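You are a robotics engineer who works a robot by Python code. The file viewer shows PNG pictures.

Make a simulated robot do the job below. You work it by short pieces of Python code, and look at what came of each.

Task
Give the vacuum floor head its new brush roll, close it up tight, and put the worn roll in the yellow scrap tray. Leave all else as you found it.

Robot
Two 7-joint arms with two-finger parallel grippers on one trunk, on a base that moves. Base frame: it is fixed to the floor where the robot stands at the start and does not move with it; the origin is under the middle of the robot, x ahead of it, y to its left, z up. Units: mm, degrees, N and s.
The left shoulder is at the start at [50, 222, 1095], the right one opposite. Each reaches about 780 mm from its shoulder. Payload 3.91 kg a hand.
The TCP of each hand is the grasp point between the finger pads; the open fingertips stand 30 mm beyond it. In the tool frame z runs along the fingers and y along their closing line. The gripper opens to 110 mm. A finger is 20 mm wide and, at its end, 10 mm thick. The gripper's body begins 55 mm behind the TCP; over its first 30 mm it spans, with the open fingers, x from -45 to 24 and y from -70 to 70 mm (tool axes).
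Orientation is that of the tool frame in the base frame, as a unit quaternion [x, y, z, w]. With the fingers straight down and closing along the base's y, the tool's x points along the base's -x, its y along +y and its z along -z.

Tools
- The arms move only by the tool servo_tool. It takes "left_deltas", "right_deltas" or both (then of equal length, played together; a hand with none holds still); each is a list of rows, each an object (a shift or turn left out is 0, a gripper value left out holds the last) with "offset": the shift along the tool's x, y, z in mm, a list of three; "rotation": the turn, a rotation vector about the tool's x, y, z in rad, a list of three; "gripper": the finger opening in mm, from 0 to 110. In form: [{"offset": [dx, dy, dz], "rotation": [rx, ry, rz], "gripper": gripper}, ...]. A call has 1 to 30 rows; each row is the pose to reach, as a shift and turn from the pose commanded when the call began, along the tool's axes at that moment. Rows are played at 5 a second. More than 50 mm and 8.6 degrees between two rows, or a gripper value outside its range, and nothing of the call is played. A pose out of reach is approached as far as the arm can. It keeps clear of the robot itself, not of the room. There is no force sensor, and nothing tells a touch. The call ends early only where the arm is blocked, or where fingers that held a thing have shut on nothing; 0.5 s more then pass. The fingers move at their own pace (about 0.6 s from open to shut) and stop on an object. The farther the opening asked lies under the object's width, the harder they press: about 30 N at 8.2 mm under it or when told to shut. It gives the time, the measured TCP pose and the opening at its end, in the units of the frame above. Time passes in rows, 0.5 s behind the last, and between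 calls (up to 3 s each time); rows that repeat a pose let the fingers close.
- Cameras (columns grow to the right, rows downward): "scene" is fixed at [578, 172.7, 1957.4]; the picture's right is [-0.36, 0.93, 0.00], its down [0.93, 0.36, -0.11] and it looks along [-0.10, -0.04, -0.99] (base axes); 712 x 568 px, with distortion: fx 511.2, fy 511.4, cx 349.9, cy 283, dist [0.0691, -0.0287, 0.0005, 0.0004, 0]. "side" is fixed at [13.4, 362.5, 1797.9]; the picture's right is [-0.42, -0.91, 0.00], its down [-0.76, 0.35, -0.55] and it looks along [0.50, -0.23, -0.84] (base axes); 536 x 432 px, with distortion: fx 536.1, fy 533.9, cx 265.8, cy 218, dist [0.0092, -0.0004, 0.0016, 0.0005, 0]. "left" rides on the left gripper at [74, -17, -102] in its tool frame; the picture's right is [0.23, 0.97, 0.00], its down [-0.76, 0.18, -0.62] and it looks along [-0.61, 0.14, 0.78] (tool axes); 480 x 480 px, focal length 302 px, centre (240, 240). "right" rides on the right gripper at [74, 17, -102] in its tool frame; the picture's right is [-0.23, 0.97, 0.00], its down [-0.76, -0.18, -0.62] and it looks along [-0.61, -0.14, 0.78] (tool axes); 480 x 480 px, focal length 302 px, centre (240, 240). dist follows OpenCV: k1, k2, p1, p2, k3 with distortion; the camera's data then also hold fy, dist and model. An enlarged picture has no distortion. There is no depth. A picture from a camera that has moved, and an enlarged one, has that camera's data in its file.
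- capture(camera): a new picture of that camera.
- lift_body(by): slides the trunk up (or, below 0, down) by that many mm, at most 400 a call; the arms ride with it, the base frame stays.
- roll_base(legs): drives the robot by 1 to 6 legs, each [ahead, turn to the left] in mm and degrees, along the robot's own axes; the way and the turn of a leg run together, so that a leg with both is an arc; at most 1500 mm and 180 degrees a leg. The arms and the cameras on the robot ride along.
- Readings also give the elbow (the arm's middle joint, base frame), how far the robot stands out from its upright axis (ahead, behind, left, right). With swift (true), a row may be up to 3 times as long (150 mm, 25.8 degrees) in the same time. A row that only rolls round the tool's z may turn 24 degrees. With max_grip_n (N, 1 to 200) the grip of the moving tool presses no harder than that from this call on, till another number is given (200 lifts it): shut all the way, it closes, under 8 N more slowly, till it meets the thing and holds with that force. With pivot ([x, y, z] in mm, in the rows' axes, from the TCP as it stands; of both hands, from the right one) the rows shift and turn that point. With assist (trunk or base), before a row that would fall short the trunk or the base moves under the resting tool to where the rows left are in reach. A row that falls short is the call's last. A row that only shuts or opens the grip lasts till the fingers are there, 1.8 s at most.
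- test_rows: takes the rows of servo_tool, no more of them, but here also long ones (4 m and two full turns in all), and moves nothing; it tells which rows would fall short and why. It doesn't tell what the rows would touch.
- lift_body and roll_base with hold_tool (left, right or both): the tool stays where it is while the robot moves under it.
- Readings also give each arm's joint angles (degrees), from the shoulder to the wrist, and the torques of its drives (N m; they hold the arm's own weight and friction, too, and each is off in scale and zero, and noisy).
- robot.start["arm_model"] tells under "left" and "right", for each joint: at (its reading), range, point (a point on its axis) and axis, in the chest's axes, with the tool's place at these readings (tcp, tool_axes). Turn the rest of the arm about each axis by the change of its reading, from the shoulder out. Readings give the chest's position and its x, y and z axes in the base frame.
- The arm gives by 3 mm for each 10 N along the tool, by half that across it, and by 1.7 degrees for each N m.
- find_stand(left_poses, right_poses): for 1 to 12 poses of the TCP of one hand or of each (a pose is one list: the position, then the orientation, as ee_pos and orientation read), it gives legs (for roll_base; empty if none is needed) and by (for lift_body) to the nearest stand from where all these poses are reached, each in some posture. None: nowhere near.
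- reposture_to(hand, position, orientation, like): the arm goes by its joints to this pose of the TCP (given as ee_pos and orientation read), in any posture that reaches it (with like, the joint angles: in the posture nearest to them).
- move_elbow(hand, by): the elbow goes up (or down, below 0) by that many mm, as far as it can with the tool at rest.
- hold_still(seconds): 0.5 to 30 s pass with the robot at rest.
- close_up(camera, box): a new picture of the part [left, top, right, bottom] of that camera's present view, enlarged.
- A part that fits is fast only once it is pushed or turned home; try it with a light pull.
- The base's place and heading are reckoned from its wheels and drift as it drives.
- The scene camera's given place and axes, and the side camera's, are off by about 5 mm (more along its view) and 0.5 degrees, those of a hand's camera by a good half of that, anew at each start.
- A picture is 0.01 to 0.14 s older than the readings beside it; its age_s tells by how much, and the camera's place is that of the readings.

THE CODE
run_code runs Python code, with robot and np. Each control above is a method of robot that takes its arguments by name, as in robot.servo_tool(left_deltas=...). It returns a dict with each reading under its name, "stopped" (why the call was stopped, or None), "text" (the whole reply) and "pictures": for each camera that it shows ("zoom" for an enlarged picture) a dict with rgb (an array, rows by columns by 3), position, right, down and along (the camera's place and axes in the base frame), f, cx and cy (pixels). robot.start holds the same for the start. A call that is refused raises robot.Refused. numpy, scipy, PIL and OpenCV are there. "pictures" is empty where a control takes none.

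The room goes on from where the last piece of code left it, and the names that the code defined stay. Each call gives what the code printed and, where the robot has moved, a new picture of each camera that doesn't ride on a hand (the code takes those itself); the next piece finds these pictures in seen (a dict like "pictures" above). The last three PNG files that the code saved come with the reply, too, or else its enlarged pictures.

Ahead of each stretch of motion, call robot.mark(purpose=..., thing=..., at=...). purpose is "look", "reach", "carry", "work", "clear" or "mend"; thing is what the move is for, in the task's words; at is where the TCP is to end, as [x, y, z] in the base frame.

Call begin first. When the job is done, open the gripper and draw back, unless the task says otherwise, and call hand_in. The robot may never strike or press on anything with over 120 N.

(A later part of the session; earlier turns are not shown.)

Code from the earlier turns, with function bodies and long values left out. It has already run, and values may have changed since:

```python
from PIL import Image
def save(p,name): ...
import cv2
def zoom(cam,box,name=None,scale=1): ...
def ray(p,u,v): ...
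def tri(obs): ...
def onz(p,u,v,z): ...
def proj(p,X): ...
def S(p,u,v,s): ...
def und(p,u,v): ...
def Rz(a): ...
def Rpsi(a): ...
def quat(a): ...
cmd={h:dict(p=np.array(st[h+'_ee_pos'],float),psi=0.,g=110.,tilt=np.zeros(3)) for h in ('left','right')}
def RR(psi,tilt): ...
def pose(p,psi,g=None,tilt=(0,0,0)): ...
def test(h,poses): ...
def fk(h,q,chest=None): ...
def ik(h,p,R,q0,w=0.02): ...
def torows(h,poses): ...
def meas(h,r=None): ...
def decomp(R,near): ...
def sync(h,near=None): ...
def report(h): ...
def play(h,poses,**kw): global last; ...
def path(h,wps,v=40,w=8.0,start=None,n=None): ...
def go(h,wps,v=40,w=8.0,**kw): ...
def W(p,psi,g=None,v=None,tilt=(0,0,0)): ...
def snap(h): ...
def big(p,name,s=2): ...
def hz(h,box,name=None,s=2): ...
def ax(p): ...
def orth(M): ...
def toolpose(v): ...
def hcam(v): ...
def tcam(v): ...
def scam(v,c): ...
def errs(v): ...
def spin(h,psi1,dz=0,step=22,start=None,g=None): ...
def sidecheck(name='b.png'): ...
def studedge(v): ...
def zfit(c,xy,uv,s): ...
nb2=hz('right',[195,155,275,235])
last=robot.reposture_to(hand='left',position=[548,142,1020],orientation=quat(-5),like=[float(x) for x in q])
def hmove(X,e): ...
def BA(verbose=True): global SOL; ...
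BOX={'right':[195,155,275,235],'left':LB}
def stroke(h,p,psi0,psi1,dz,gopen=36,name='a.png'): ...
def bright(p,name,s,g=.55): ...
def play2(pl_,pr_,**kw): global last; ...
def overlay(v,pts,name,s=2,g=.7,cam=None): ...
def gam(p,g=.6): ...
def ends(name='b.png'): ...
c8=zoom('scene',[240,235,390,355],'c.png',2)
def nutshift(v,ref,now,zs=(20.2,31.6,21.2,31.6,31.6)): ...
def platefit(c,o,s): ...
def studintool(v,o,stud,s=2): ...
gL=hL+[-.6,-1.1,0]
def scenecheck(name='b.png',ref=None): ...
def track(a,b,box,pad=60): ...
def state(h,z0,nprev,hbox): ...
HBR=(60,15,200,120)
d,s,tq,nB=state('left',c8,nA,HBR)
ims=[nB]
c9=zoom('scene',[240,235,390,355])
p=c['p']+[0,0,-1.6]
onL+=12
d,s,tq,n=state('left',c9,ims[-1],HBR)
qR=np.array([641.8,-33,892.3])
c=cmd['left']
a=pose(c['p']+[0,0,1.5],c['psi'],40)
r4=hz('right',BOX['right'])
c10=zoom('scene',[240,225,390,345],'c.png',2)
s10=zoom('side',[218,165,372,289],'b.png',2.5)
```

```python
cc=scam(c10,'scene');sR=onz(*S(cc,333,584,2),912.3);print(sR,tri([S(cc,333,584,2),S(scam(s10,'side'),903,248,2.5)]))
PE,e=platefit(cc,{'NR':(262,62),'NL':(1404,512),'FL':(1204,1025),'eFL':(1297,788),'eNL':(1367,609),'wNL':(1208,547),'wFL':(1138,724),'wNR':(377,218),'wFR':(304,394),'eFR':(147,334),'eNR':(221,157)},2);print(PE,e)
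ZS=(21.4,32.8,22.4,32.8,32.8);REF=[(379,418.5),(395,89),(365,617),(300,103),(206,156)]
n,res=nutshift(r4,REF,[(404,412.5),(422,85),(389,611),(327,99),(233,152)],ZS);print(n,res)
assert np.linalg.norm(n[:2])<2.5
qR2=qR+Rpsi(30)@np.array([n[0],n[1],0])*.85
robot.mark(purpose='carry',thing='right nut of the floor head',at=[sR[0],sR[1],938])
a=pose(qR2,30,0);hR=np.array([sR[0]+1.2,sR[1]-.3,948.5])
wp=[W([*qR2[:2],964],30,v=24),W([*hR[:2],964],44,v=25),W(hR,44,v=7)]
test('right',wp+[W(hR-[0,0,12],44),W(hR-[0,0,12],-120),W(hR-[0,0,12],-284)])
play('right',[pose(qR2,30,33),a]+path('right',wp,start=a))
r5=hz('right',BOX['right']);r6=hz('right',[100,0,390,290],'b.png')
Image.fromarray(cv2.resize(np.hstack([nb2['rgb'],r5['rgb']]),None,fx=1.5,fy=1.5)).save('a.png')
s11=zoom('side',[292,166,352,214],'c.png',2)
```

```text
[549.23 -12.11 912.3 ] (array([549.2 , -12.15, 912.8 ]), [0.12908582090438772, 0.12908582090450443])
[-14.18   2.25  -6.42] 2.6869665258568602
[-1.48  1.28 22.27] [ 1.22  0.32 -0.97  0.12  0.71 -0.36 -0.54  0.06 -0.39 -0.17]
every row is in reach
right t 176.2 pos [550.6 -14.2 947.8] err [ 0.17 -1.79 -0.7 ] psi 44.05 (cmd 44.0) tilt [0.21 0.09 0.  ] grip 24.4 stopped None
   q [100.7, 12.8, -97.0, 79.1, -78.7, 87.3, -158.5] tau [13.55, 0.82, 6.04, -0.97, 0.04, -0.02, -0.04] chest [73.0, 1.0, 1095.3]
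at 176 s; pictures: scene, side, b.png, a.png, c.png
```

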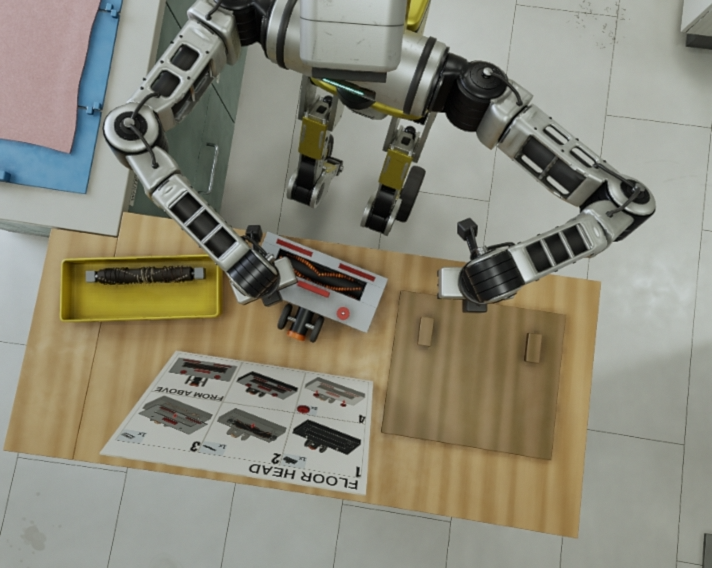

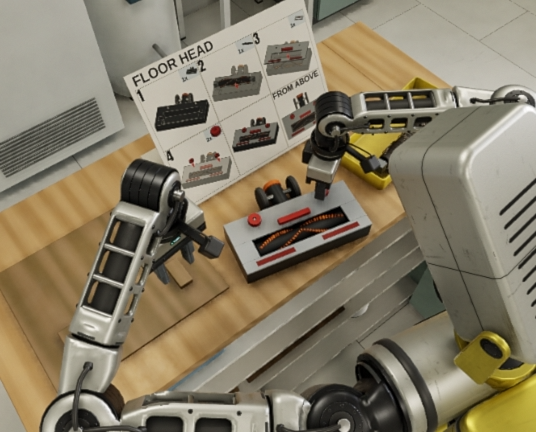

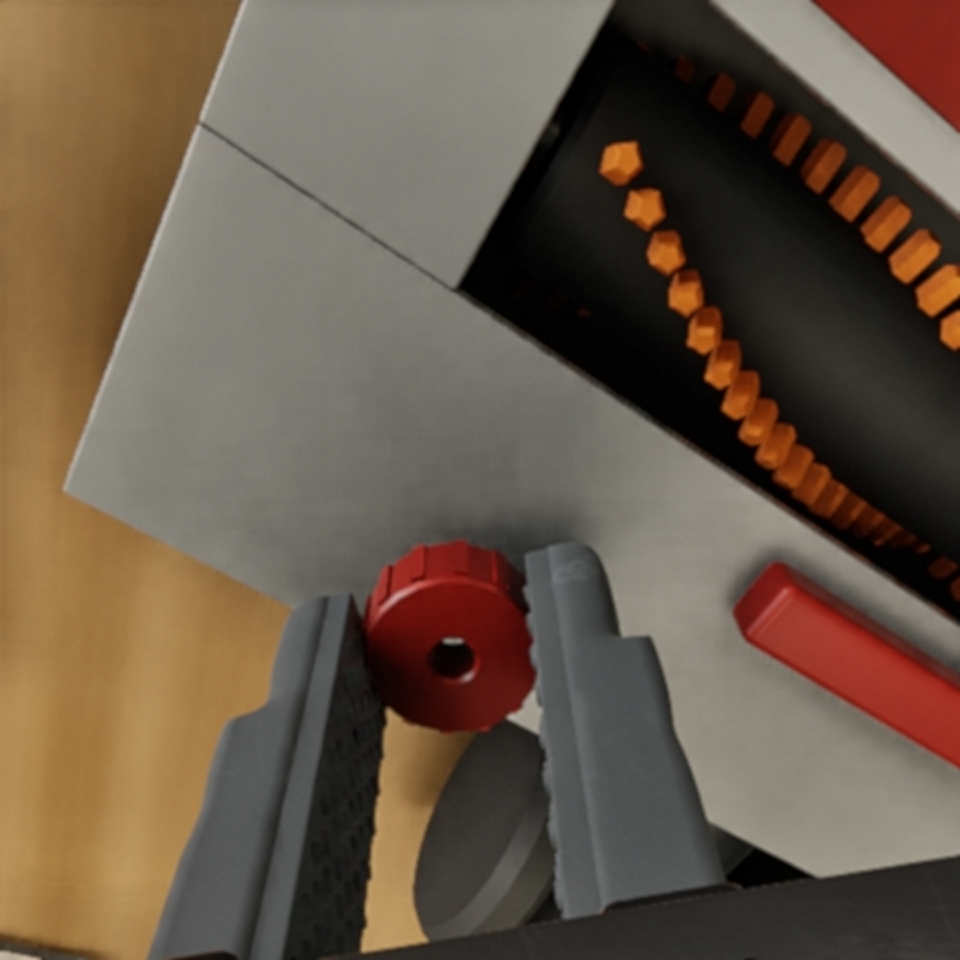

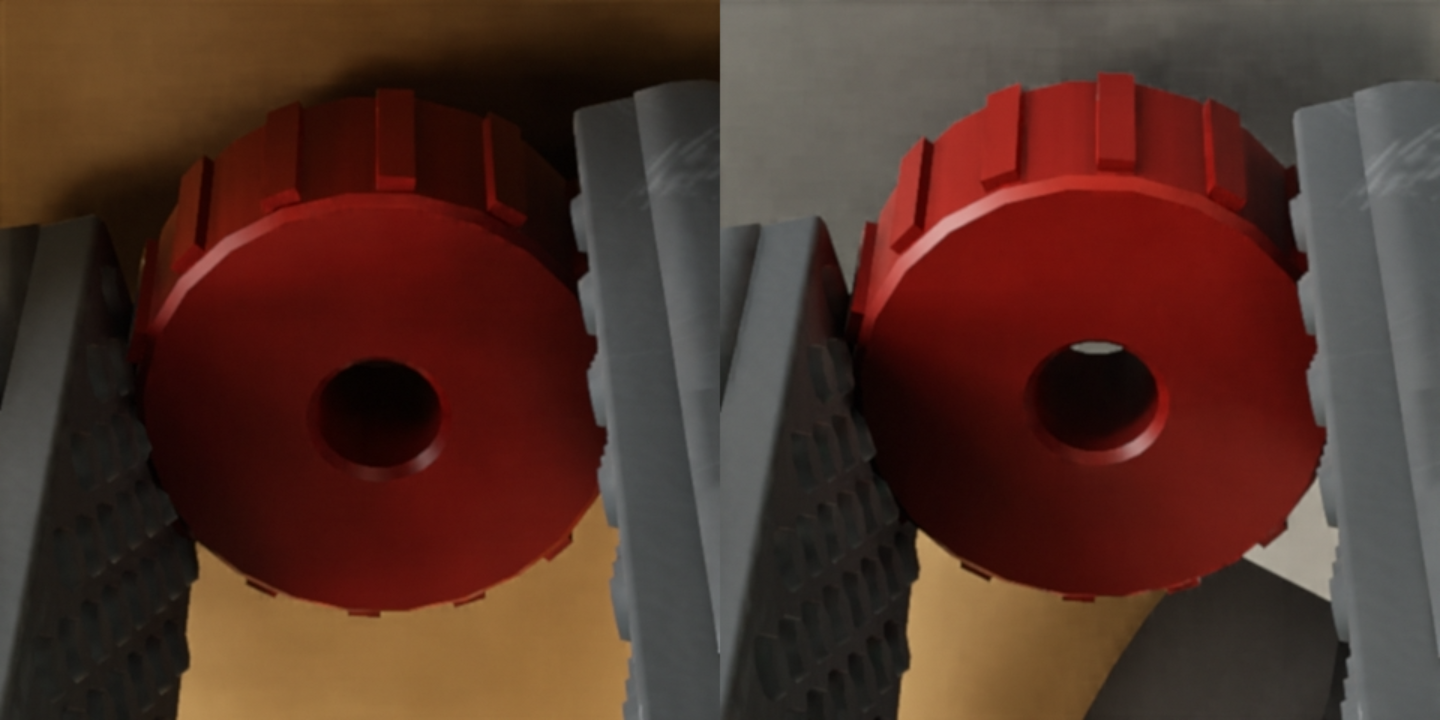

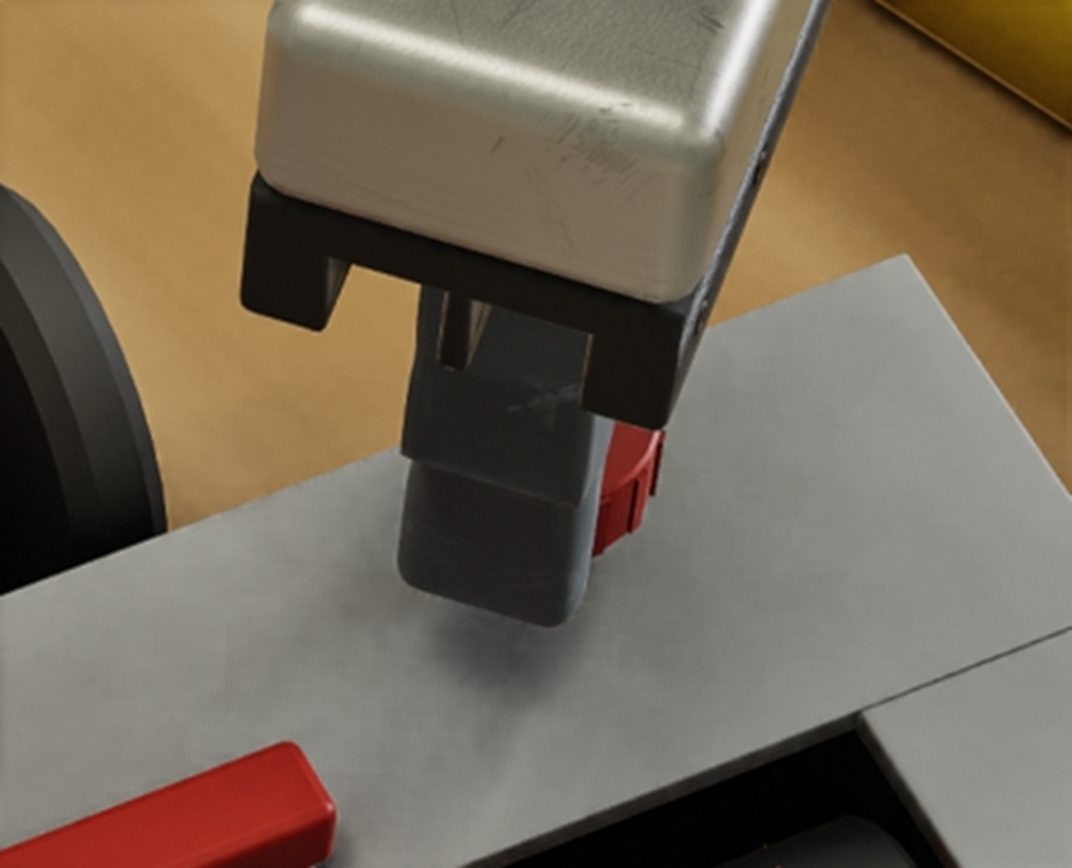

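```python
st_,t,e=studintool(r6,{'FR':(63,490),'eFR':(199,122),'wFR':(455,290)},sR);print(st_,t,e)
n,res=nutshift(r5,REF,[(377,401),(397,72),(358,601),(303,84),(212,141)],ZS)
n=onz(*S(tcam(r5),377,401,1.5),22.2);print(n)
d=Rpsi(44)@(st_-n);print(d)
assert np.linalg.norm(d[:2])<2.5
gR=hR+np.r_[d[:2]*.8,0]
play('right',[pose([*gR[:2],z],44) for z in (947.5,945.5,943,940.5,938.7)])
r7=hz('right',BOX['right'])
Image.fromarray(cv2.resize(np.hstack([r5['rgb'],r7['rgb']]),None,fx=1.5,fy=1.5)).save('a.png')
```

```text
[-0.3  1.3 36. ] [549.94 -13.32 948.29] 0.313995625045819
[-0.39 -0.01 22.2 ]
[ -0.97   0.88 -13.8 ]
right t 177.4 pos [548.2 -12.4 939.4] err [-1.45 -0.69  0.7 ] psi 44.05 (cmd 44.0) tilt [ 0.26 -0.02  0.  ] grip 24.4 stopped None
   q [99.9, 12.9, -97.5, 79.9, -79.4, 86.4, -157.9] tau [13.36, 0.07, 5.32, -0.62, 0.24, 0.24, -0.05] chest [73.1, 1.1, 1095.3]
at 177 s; pictures: scene, side, a.png
```

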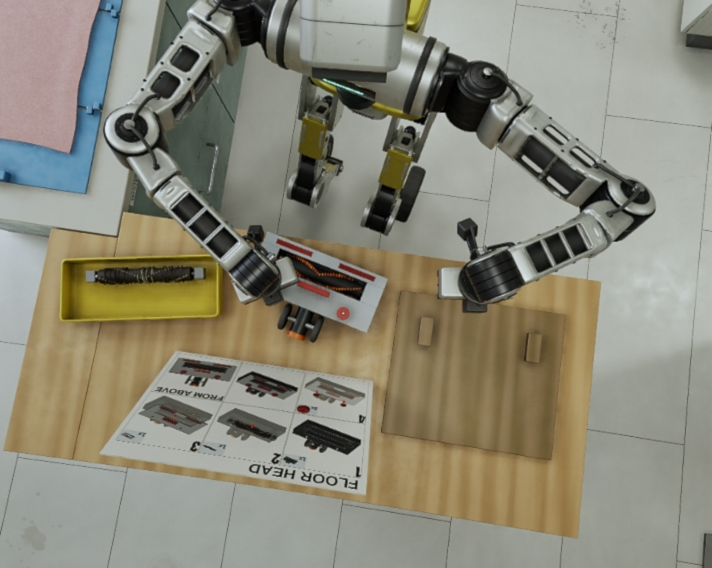

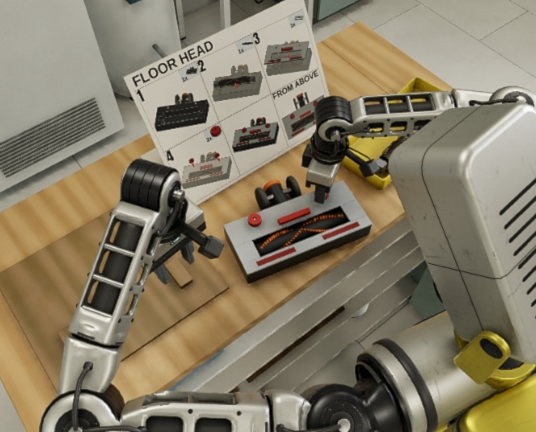

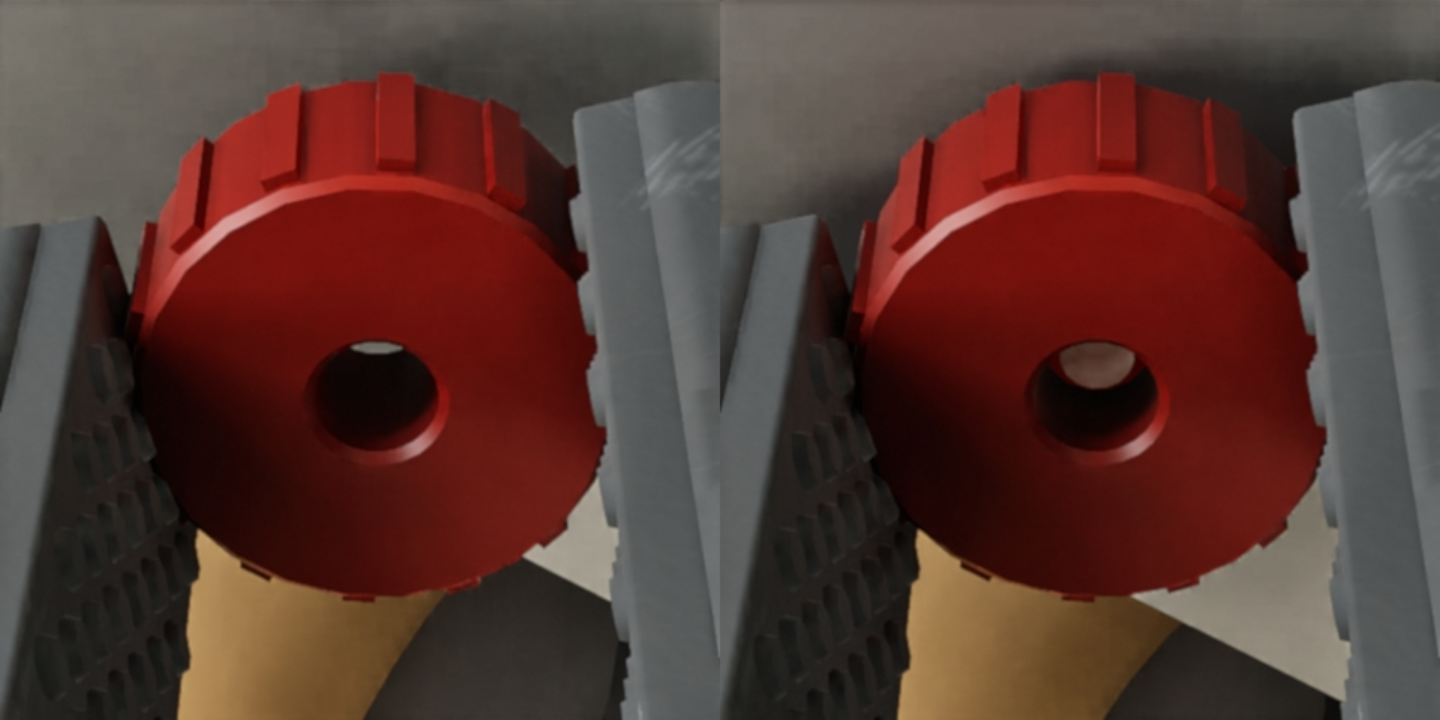

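```python
robot.mark(purpose='work',thing='right nut of the floor head',at=[gR[0],gR[1],934.3])
play('right',spin('right',-280,-1.0,23.6));onR=324
r8=hz('right',BOX['right'])
Image.fromarray(cv2.resize(np.hstack([r7['rgb'],r8['rgb']]),None,fx=1.5,fy=1.5)).save('a.png')
def scenecheck(name='b.png',ref=None):
    z=zoom('scene',[240,225,390,345]);ref=ref or c10
    Image.fromarray(cv2.resize((z['rgb']//2+ref['rgb']//2),None,fx=1.5,fy=1.5)).save(name);return z
scenecheck();
```

```text
right t 180.7 pos [548.6 -13.2 939.1] err [-1.05 -1.49  1.4 ] psi -280.14 (cmd -280.0) tilt [0.01 0.16 0.  ] grip 24.4 stopped None
   q [119.3, 4.6, -126.9, 79.5, -51.5, 66.8, 156.9] tau [11.49, 0.14, 4.21, -2.35, 0.33, -0.72, 0.03] chest [72.5, 0.7, 1096.1]
at 181 s; pictures: scene, side, a.png, b.png
```

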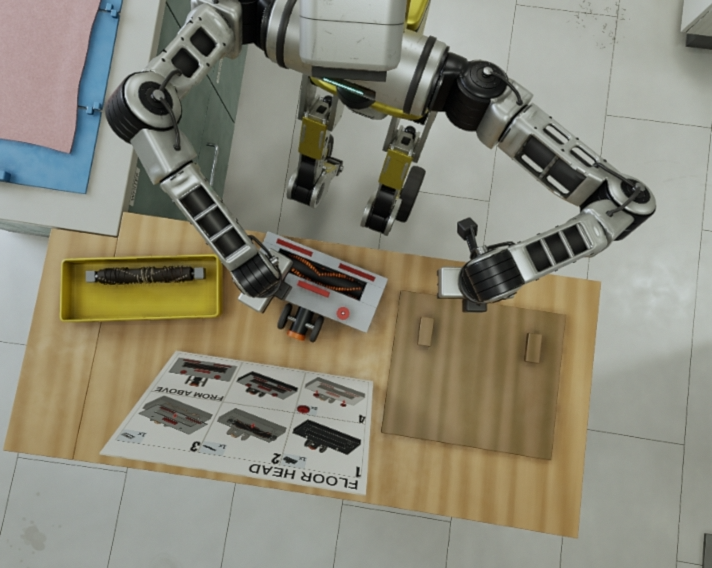

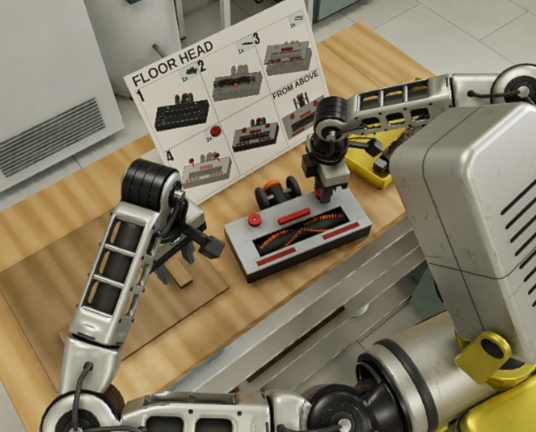

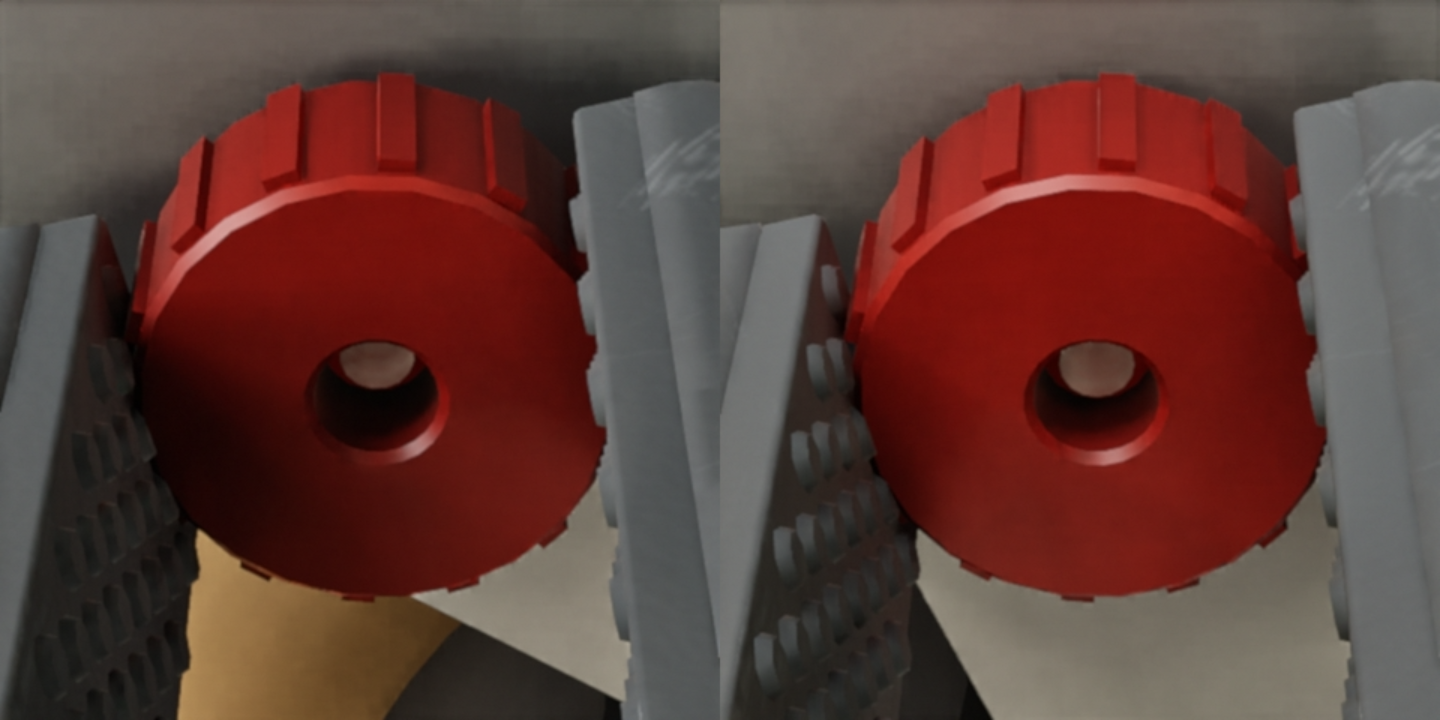

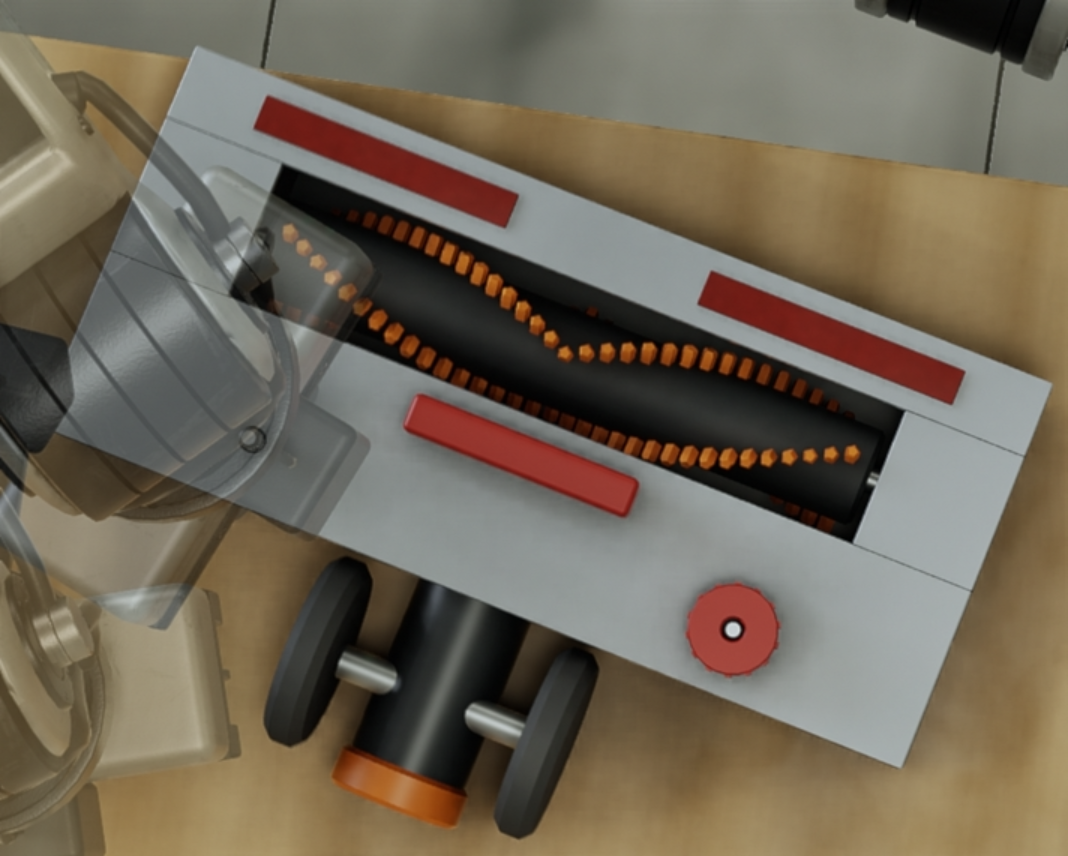

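```python
for nm in ('a.png','c.png'):
    na,nb=stroke('right',[*gR[:2],934.3+(1080-onR)/360],44,-280,-1.3,name=nm);onR+=324
scenecheck();
```

```text
right t 185.1 pos [548.2 -12.2 934.6] err [-1.45 -0.49 -1.8 ] psi 44.31 (cmd 44.0) tilt [ 0.15 -0.06  0.  ] grip 24.4 stopped None
   q [99.6, 12.7, -97.8, 79.8, -79.7, 86.1, -158.0] tau [13.58, 0.6, 5.92, -0.75, 0.14, 0.01, 0.03] chest [72.7, 1.4, 1094.7]
right t 188.5 pos [548.8 -13.3 934.7] err [-0.85 -1.59 -0.4 ] psi -280.14 (cmd -280.0) tilt [ 0.15 -0.18  0.  ] grip 24.4 stopped None
   q [118.9, 5.1, -126.6, 80.2, -52.6, 66.3, 157.7] tau [13.4, 0.59, 5.06, -2.37, 0.5, -0.22, 0.02] chest [72.7, 1.2, 1095.1]
right t 192.8 pos [547.8 -13.1 935.2] err [-1.85 -1.39 -0.3 ] psi 44.16 (cmd 44.0) tilt [ 0.15 -0.06  0.  ] grip 24.4 stopped None
   q [98.6, 12.9, -96.5, 79.8, -80.9, 86.9, -157.7] tau [13.79, 0.84, 5.97, 0.11, 0.16, -0.08, -0.01] chest [73.0, -0.1, 1095.9]
right t 196.2 pos [547.5 -12.6 933.3] err [-2.15 -0.89 -0.9 ] psi -280.23 (cmd -280.0) tilt [-0.01 -0.16 -0.  ] grip 24.3 stopped None
   q [118.6, 5.3, -126.0, 80.2, -53.3, 66.7, 158.1] tau [13.38, 1.41, 4.18, -2.03, 0.25, 0.21, 0.02] chest [73.1, -0.0, 1095.4]
at 196 s; pictures: scene, side, a.png, c.png, b.png
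```

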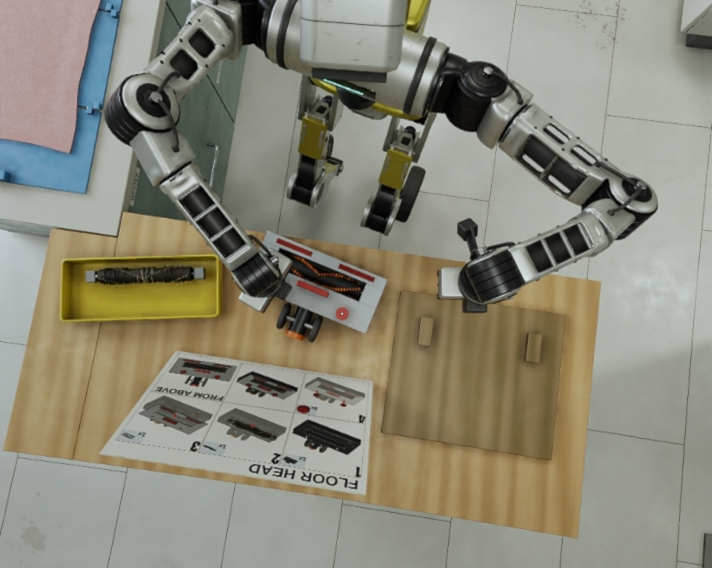

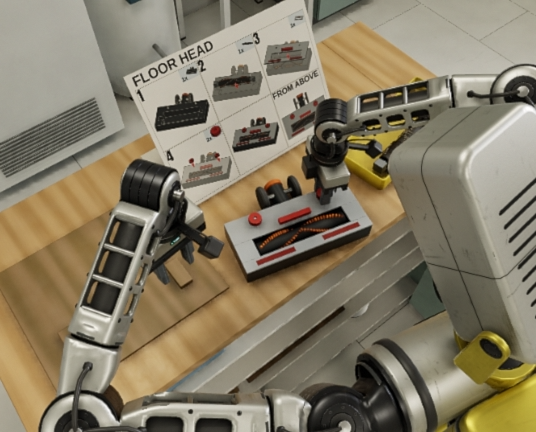

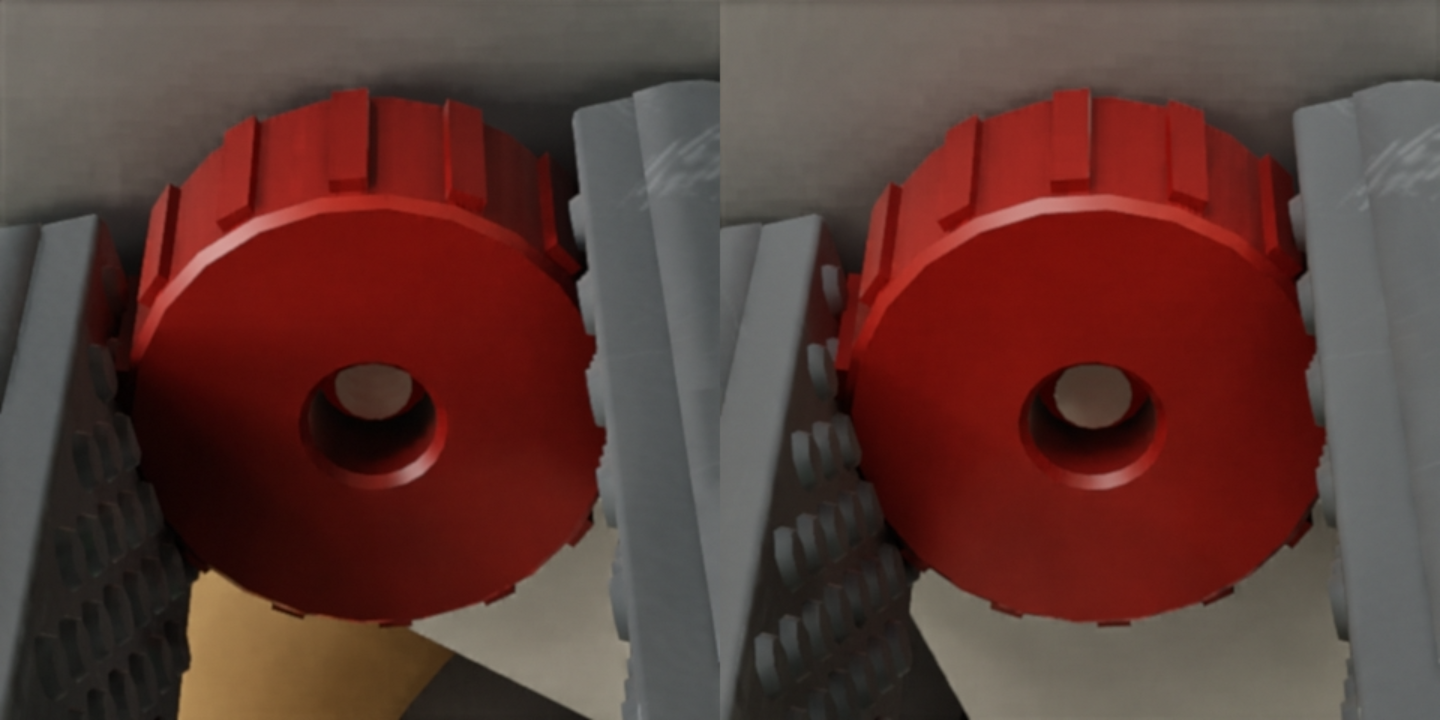

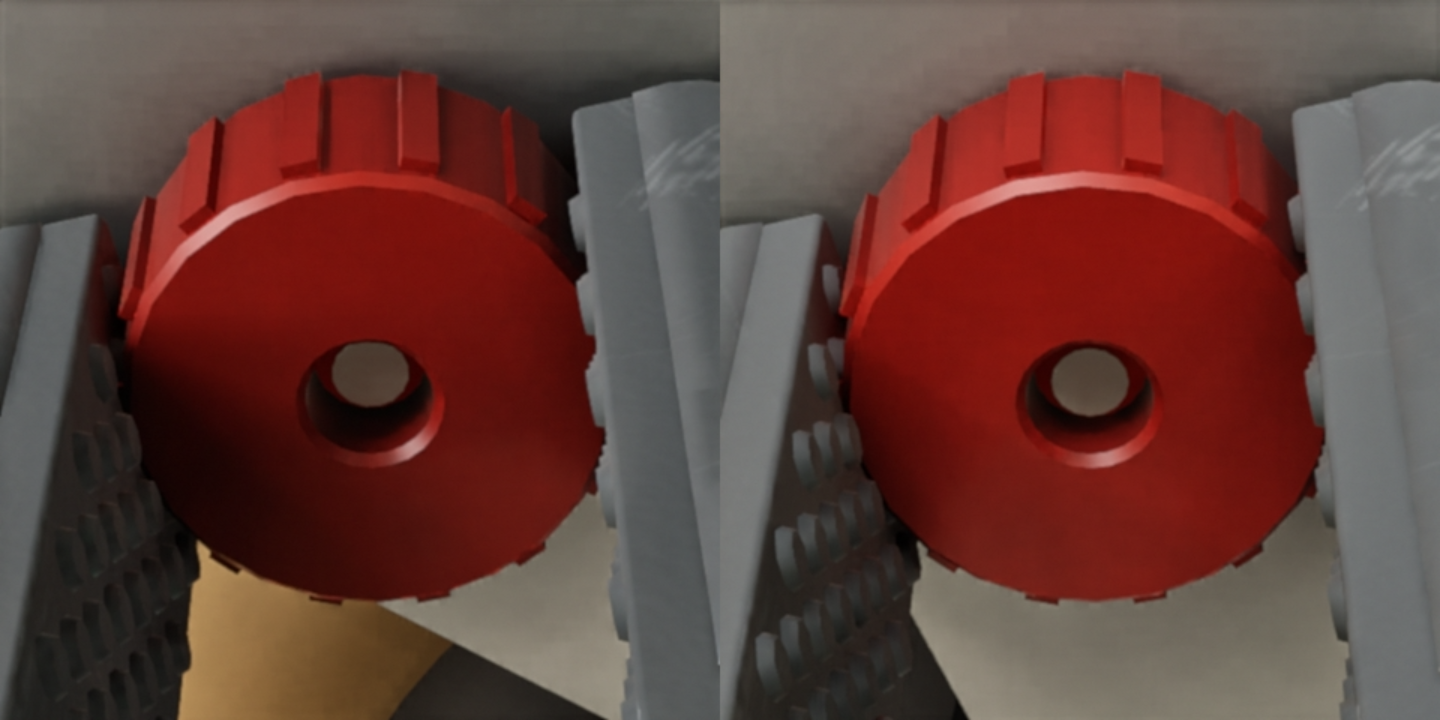

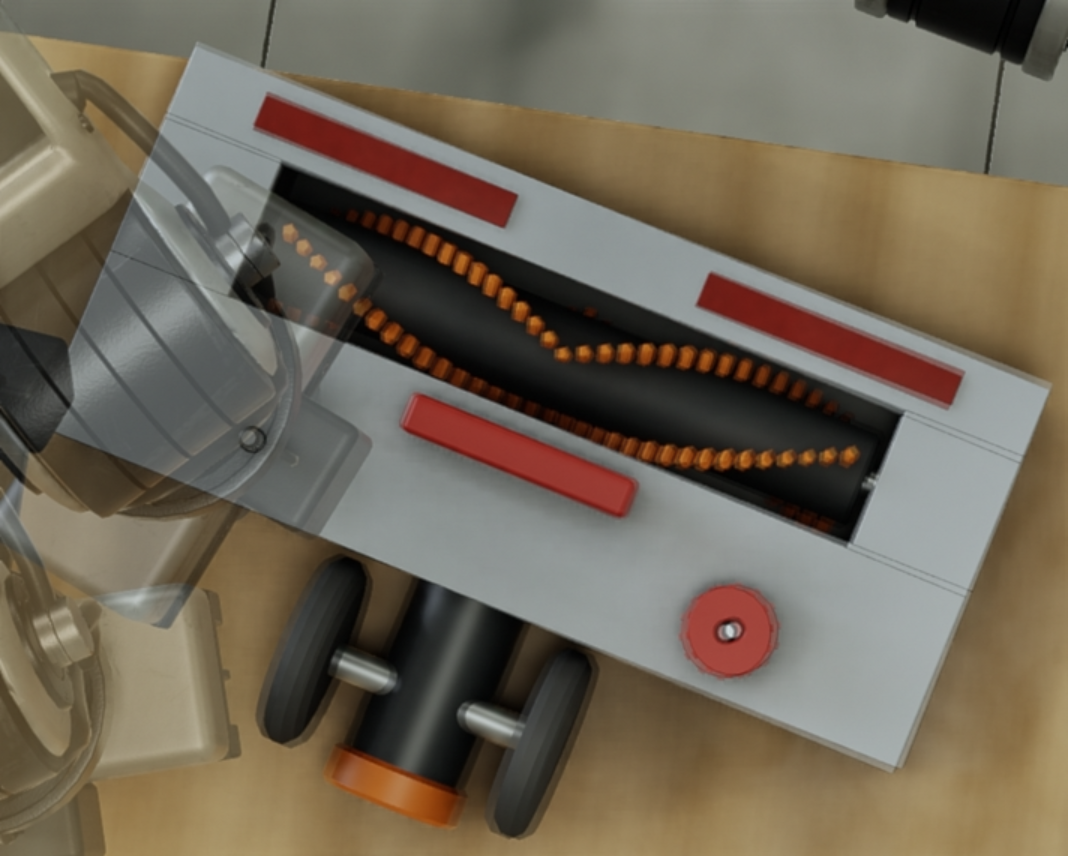

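```python
HBL=(590,225,712,400)
na,nb=stroke('right',[*gR[:2],934.6],-90,-198,-3.0);onR+=108
c11=zoom('scene',[240,225,390,345])
def state(h,z0,nprev,hbox):
    z=zoom('scene',[240,225,390,345]);n=hz(h,BOX[h])
    d,m=track(z0,z,hbox);s,m2=track(nprev,n,(170,50,330,115),30)
    print('   head px',d,round(m,2),'rib px',s,round(m2,2),'tau7',last[h+'_joint torques'][6]);return np.linalg.norm(d),abs(s[0]),abs(last[h+'_joint torques'][6]),n
d,s,tq,n=state('right',c11,na,HBL);ims=[n]
while d<6 and tq<.33 and cmd['right']['psi']>-250:
    c=cmd['right'];play('right',[pose(c['p'],c['psi']-5),pose(c['p']+[0,0,-.1],c['psi']-10)]);onR+=10
    d,s,tq,n=state('right',c11,n,HBL);ims.append(n)
print(onR)
Image.fromarray(np.hstack([i['rgb'] for i in ims[-4:]])).save('a.png');scenecheck(ref=c11);
```

```text
right t 199.5 pos [549.2 -11.8 934.7] err [-0.45 -0.09  0.1 ] psi -89.60 (cmd -90.0) tilt [-0.08  0.08  0.  ] grip 23.8 stopped None
   q [104.4, 11.5, -105.1, 79.7, -73.8, 81.0, -25.2] tau [13.63, 0.49, 5.67, -1.59, 0.03, 0.06, -0.05] chest [72.9, -0.1, 1096.3]
right t 201.1 pos [548.5 -13.4 933.7] err [-1.15 -1.69  2.1 ] psi -197.95 (cmd -198.0) tilt [-0.15 -0.21 -0.  ] grip 23.8 stopped None
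   q [110.8, 9.5, -114.5, 79.8, -65.3, 74.5, 80.5] tau [11.02, -0.37, 4.44, -0.42, 0.55, -0.75, 0.1] chest [72.2, -0.1, 1094.9]
   head px [0 0] 1.0 rib px [-2  0] 0.97 tau7 0.1
right t 201.8 pos [548.2 -13.6 933.6] err [-1.45 -1.89  2.1 ] psi -207.66 (cmd -208.0) tilt [-0.25 -0.53 -0.  ] grip 23.8 stopped None
   q [111.6, 9.2, -115.5, 80.1, -64.6, 73.8, 90.2] tau [11.29, -1.12, 4.5, -0.71, 0.55, -0.74, 0.23] chest [72.3, -0.1, 1094.8]
   head px [0 0] 0.99 rib px [-1  1] 0.99 tau7 0.23
right t 202.5 pos [549.7 -12.8 934.1] err [ 0.05 -1.09  2.7 ] psi -217.34 (cmd -218.0) tilt [-0.04 -0.11 -0.  ] grip 24.1 stopped None
   q [112.8, 8.6, -117.5, 79.9, -62.4, 72.5, 99.0] tau [11.03, 0.64, 3.85, -0.95, 0.43, -0.5, 0.41] chest [72.2, -0.0, 1095.4]
   head px [1 1] 0.99 rib px [-8 -2] 0.96 tau7 0.41
1100
at 202 s; pictures: scene, side, a.png, b.png
```

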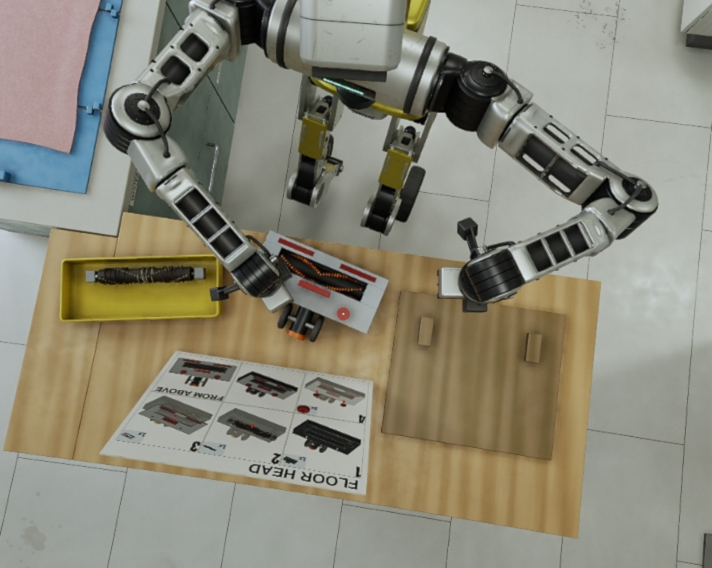

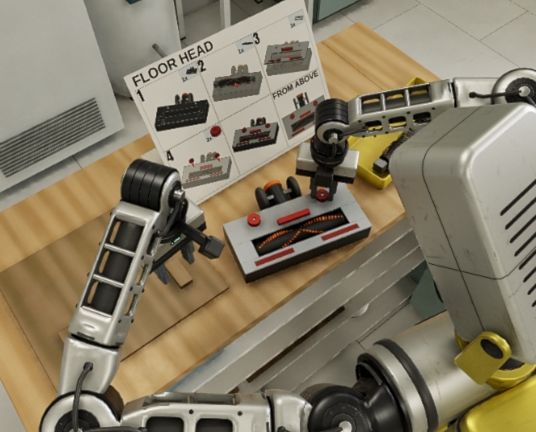

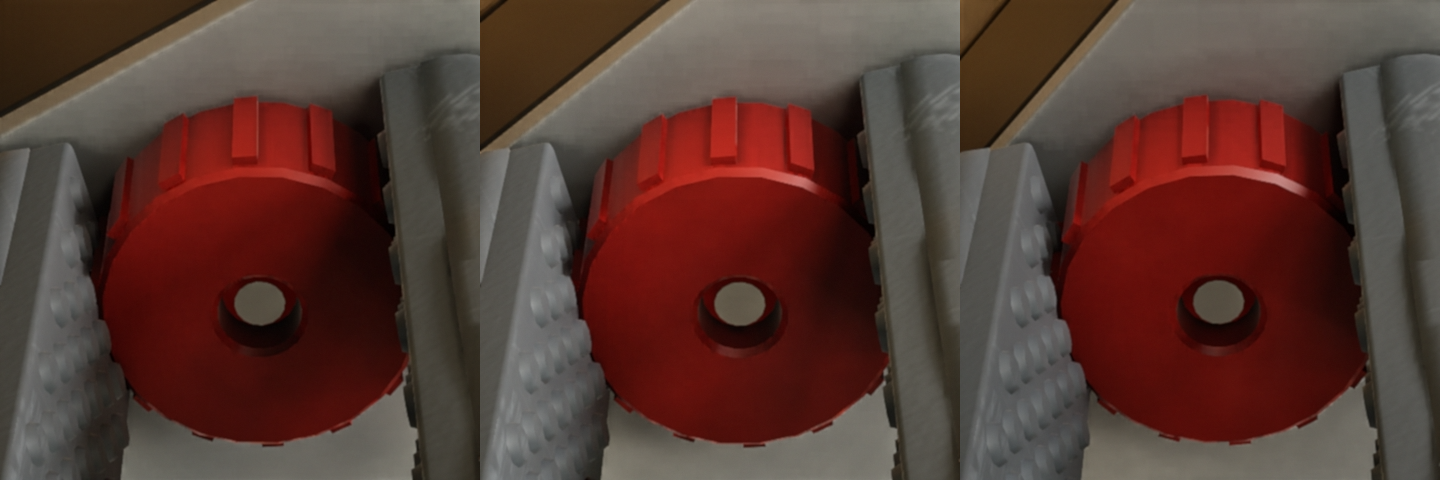

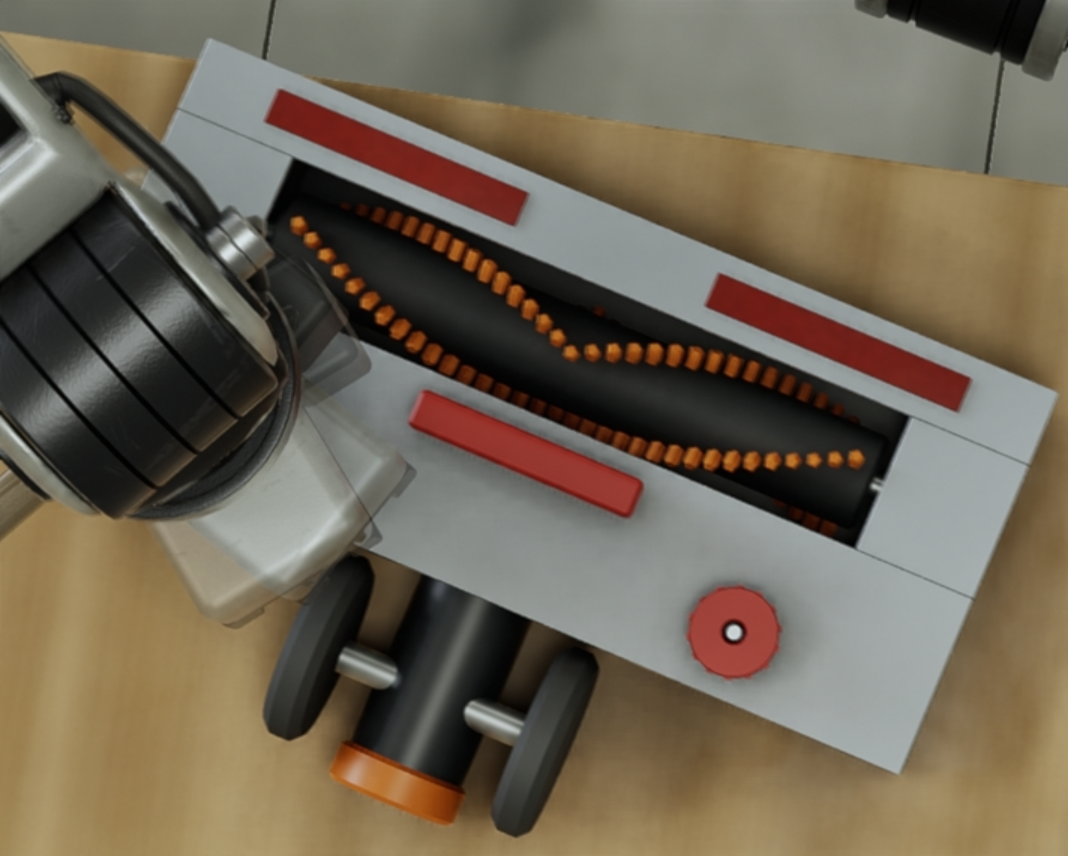

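```python
c=cmd['right'];p0=np.array([*gR[:2],934.6]);p1=p0+[20,1,0]
robot.mark(purpose='mend',thing='vacuum floor head',at=list(p1))
play('right',[pose(p0+(p1-p0)*u,-218+3*u) for u in (0,.15,.4,.65,.88,1)])
n=hz('right',BOX['right'])
Image.fromarray(np.hstack([ims[-1]['rgb'],n['rgb']])).save('a.png')
robot.mark(purpose='clear',thing='vacuum floor head',at=[450,-170,1070])
a=pose(p1,-215,42)
play('right',[a]+path('right',[W([*p1[:2],990],-215,42,v=24),W([450,-170,1070],-180,80)],start=a))
cF=zoom('scene',[240,235,390,355],'c.png',2);sF=zoom('side',[218,165,372,289],'b.png',2.5)
```

```text
right t 204.0 pos [567.5 -10.8 933.6] err [-2.15 -0.09 -1.  ] psi -214.80 (cmd -215.0) tilt [0.03 0.11 0.  ] grip 24.0 stopped None
   q [110.8, 6.8, -116.8, 73.5, -62.2, 74.5, 92.9] tau [14.19, 1.39, 5.01, -2.54, -0.22, -0.21, 0.21] chest [72.5, 0.1, 1095.3]
right t 206.7 pos [ 451.4 -170.4 1071.9] err [ 1.4 -0.4  1.9] psi -179.77 (cmd -180.0) tilt [ 0.   -0.11  0.  ] grip 79.9 stopped None
   q [131.6, 44.1, -108.1, 109.6, -58.8, 92.0, 61.2] tau [9.08, -2.64, 4.98, -2.57, 0.1, 0.09, -0.02] chest [72.9, 0.1, 1095.9]
at 207 s; pictures: scene, side, a.png, c.png, b.png
```

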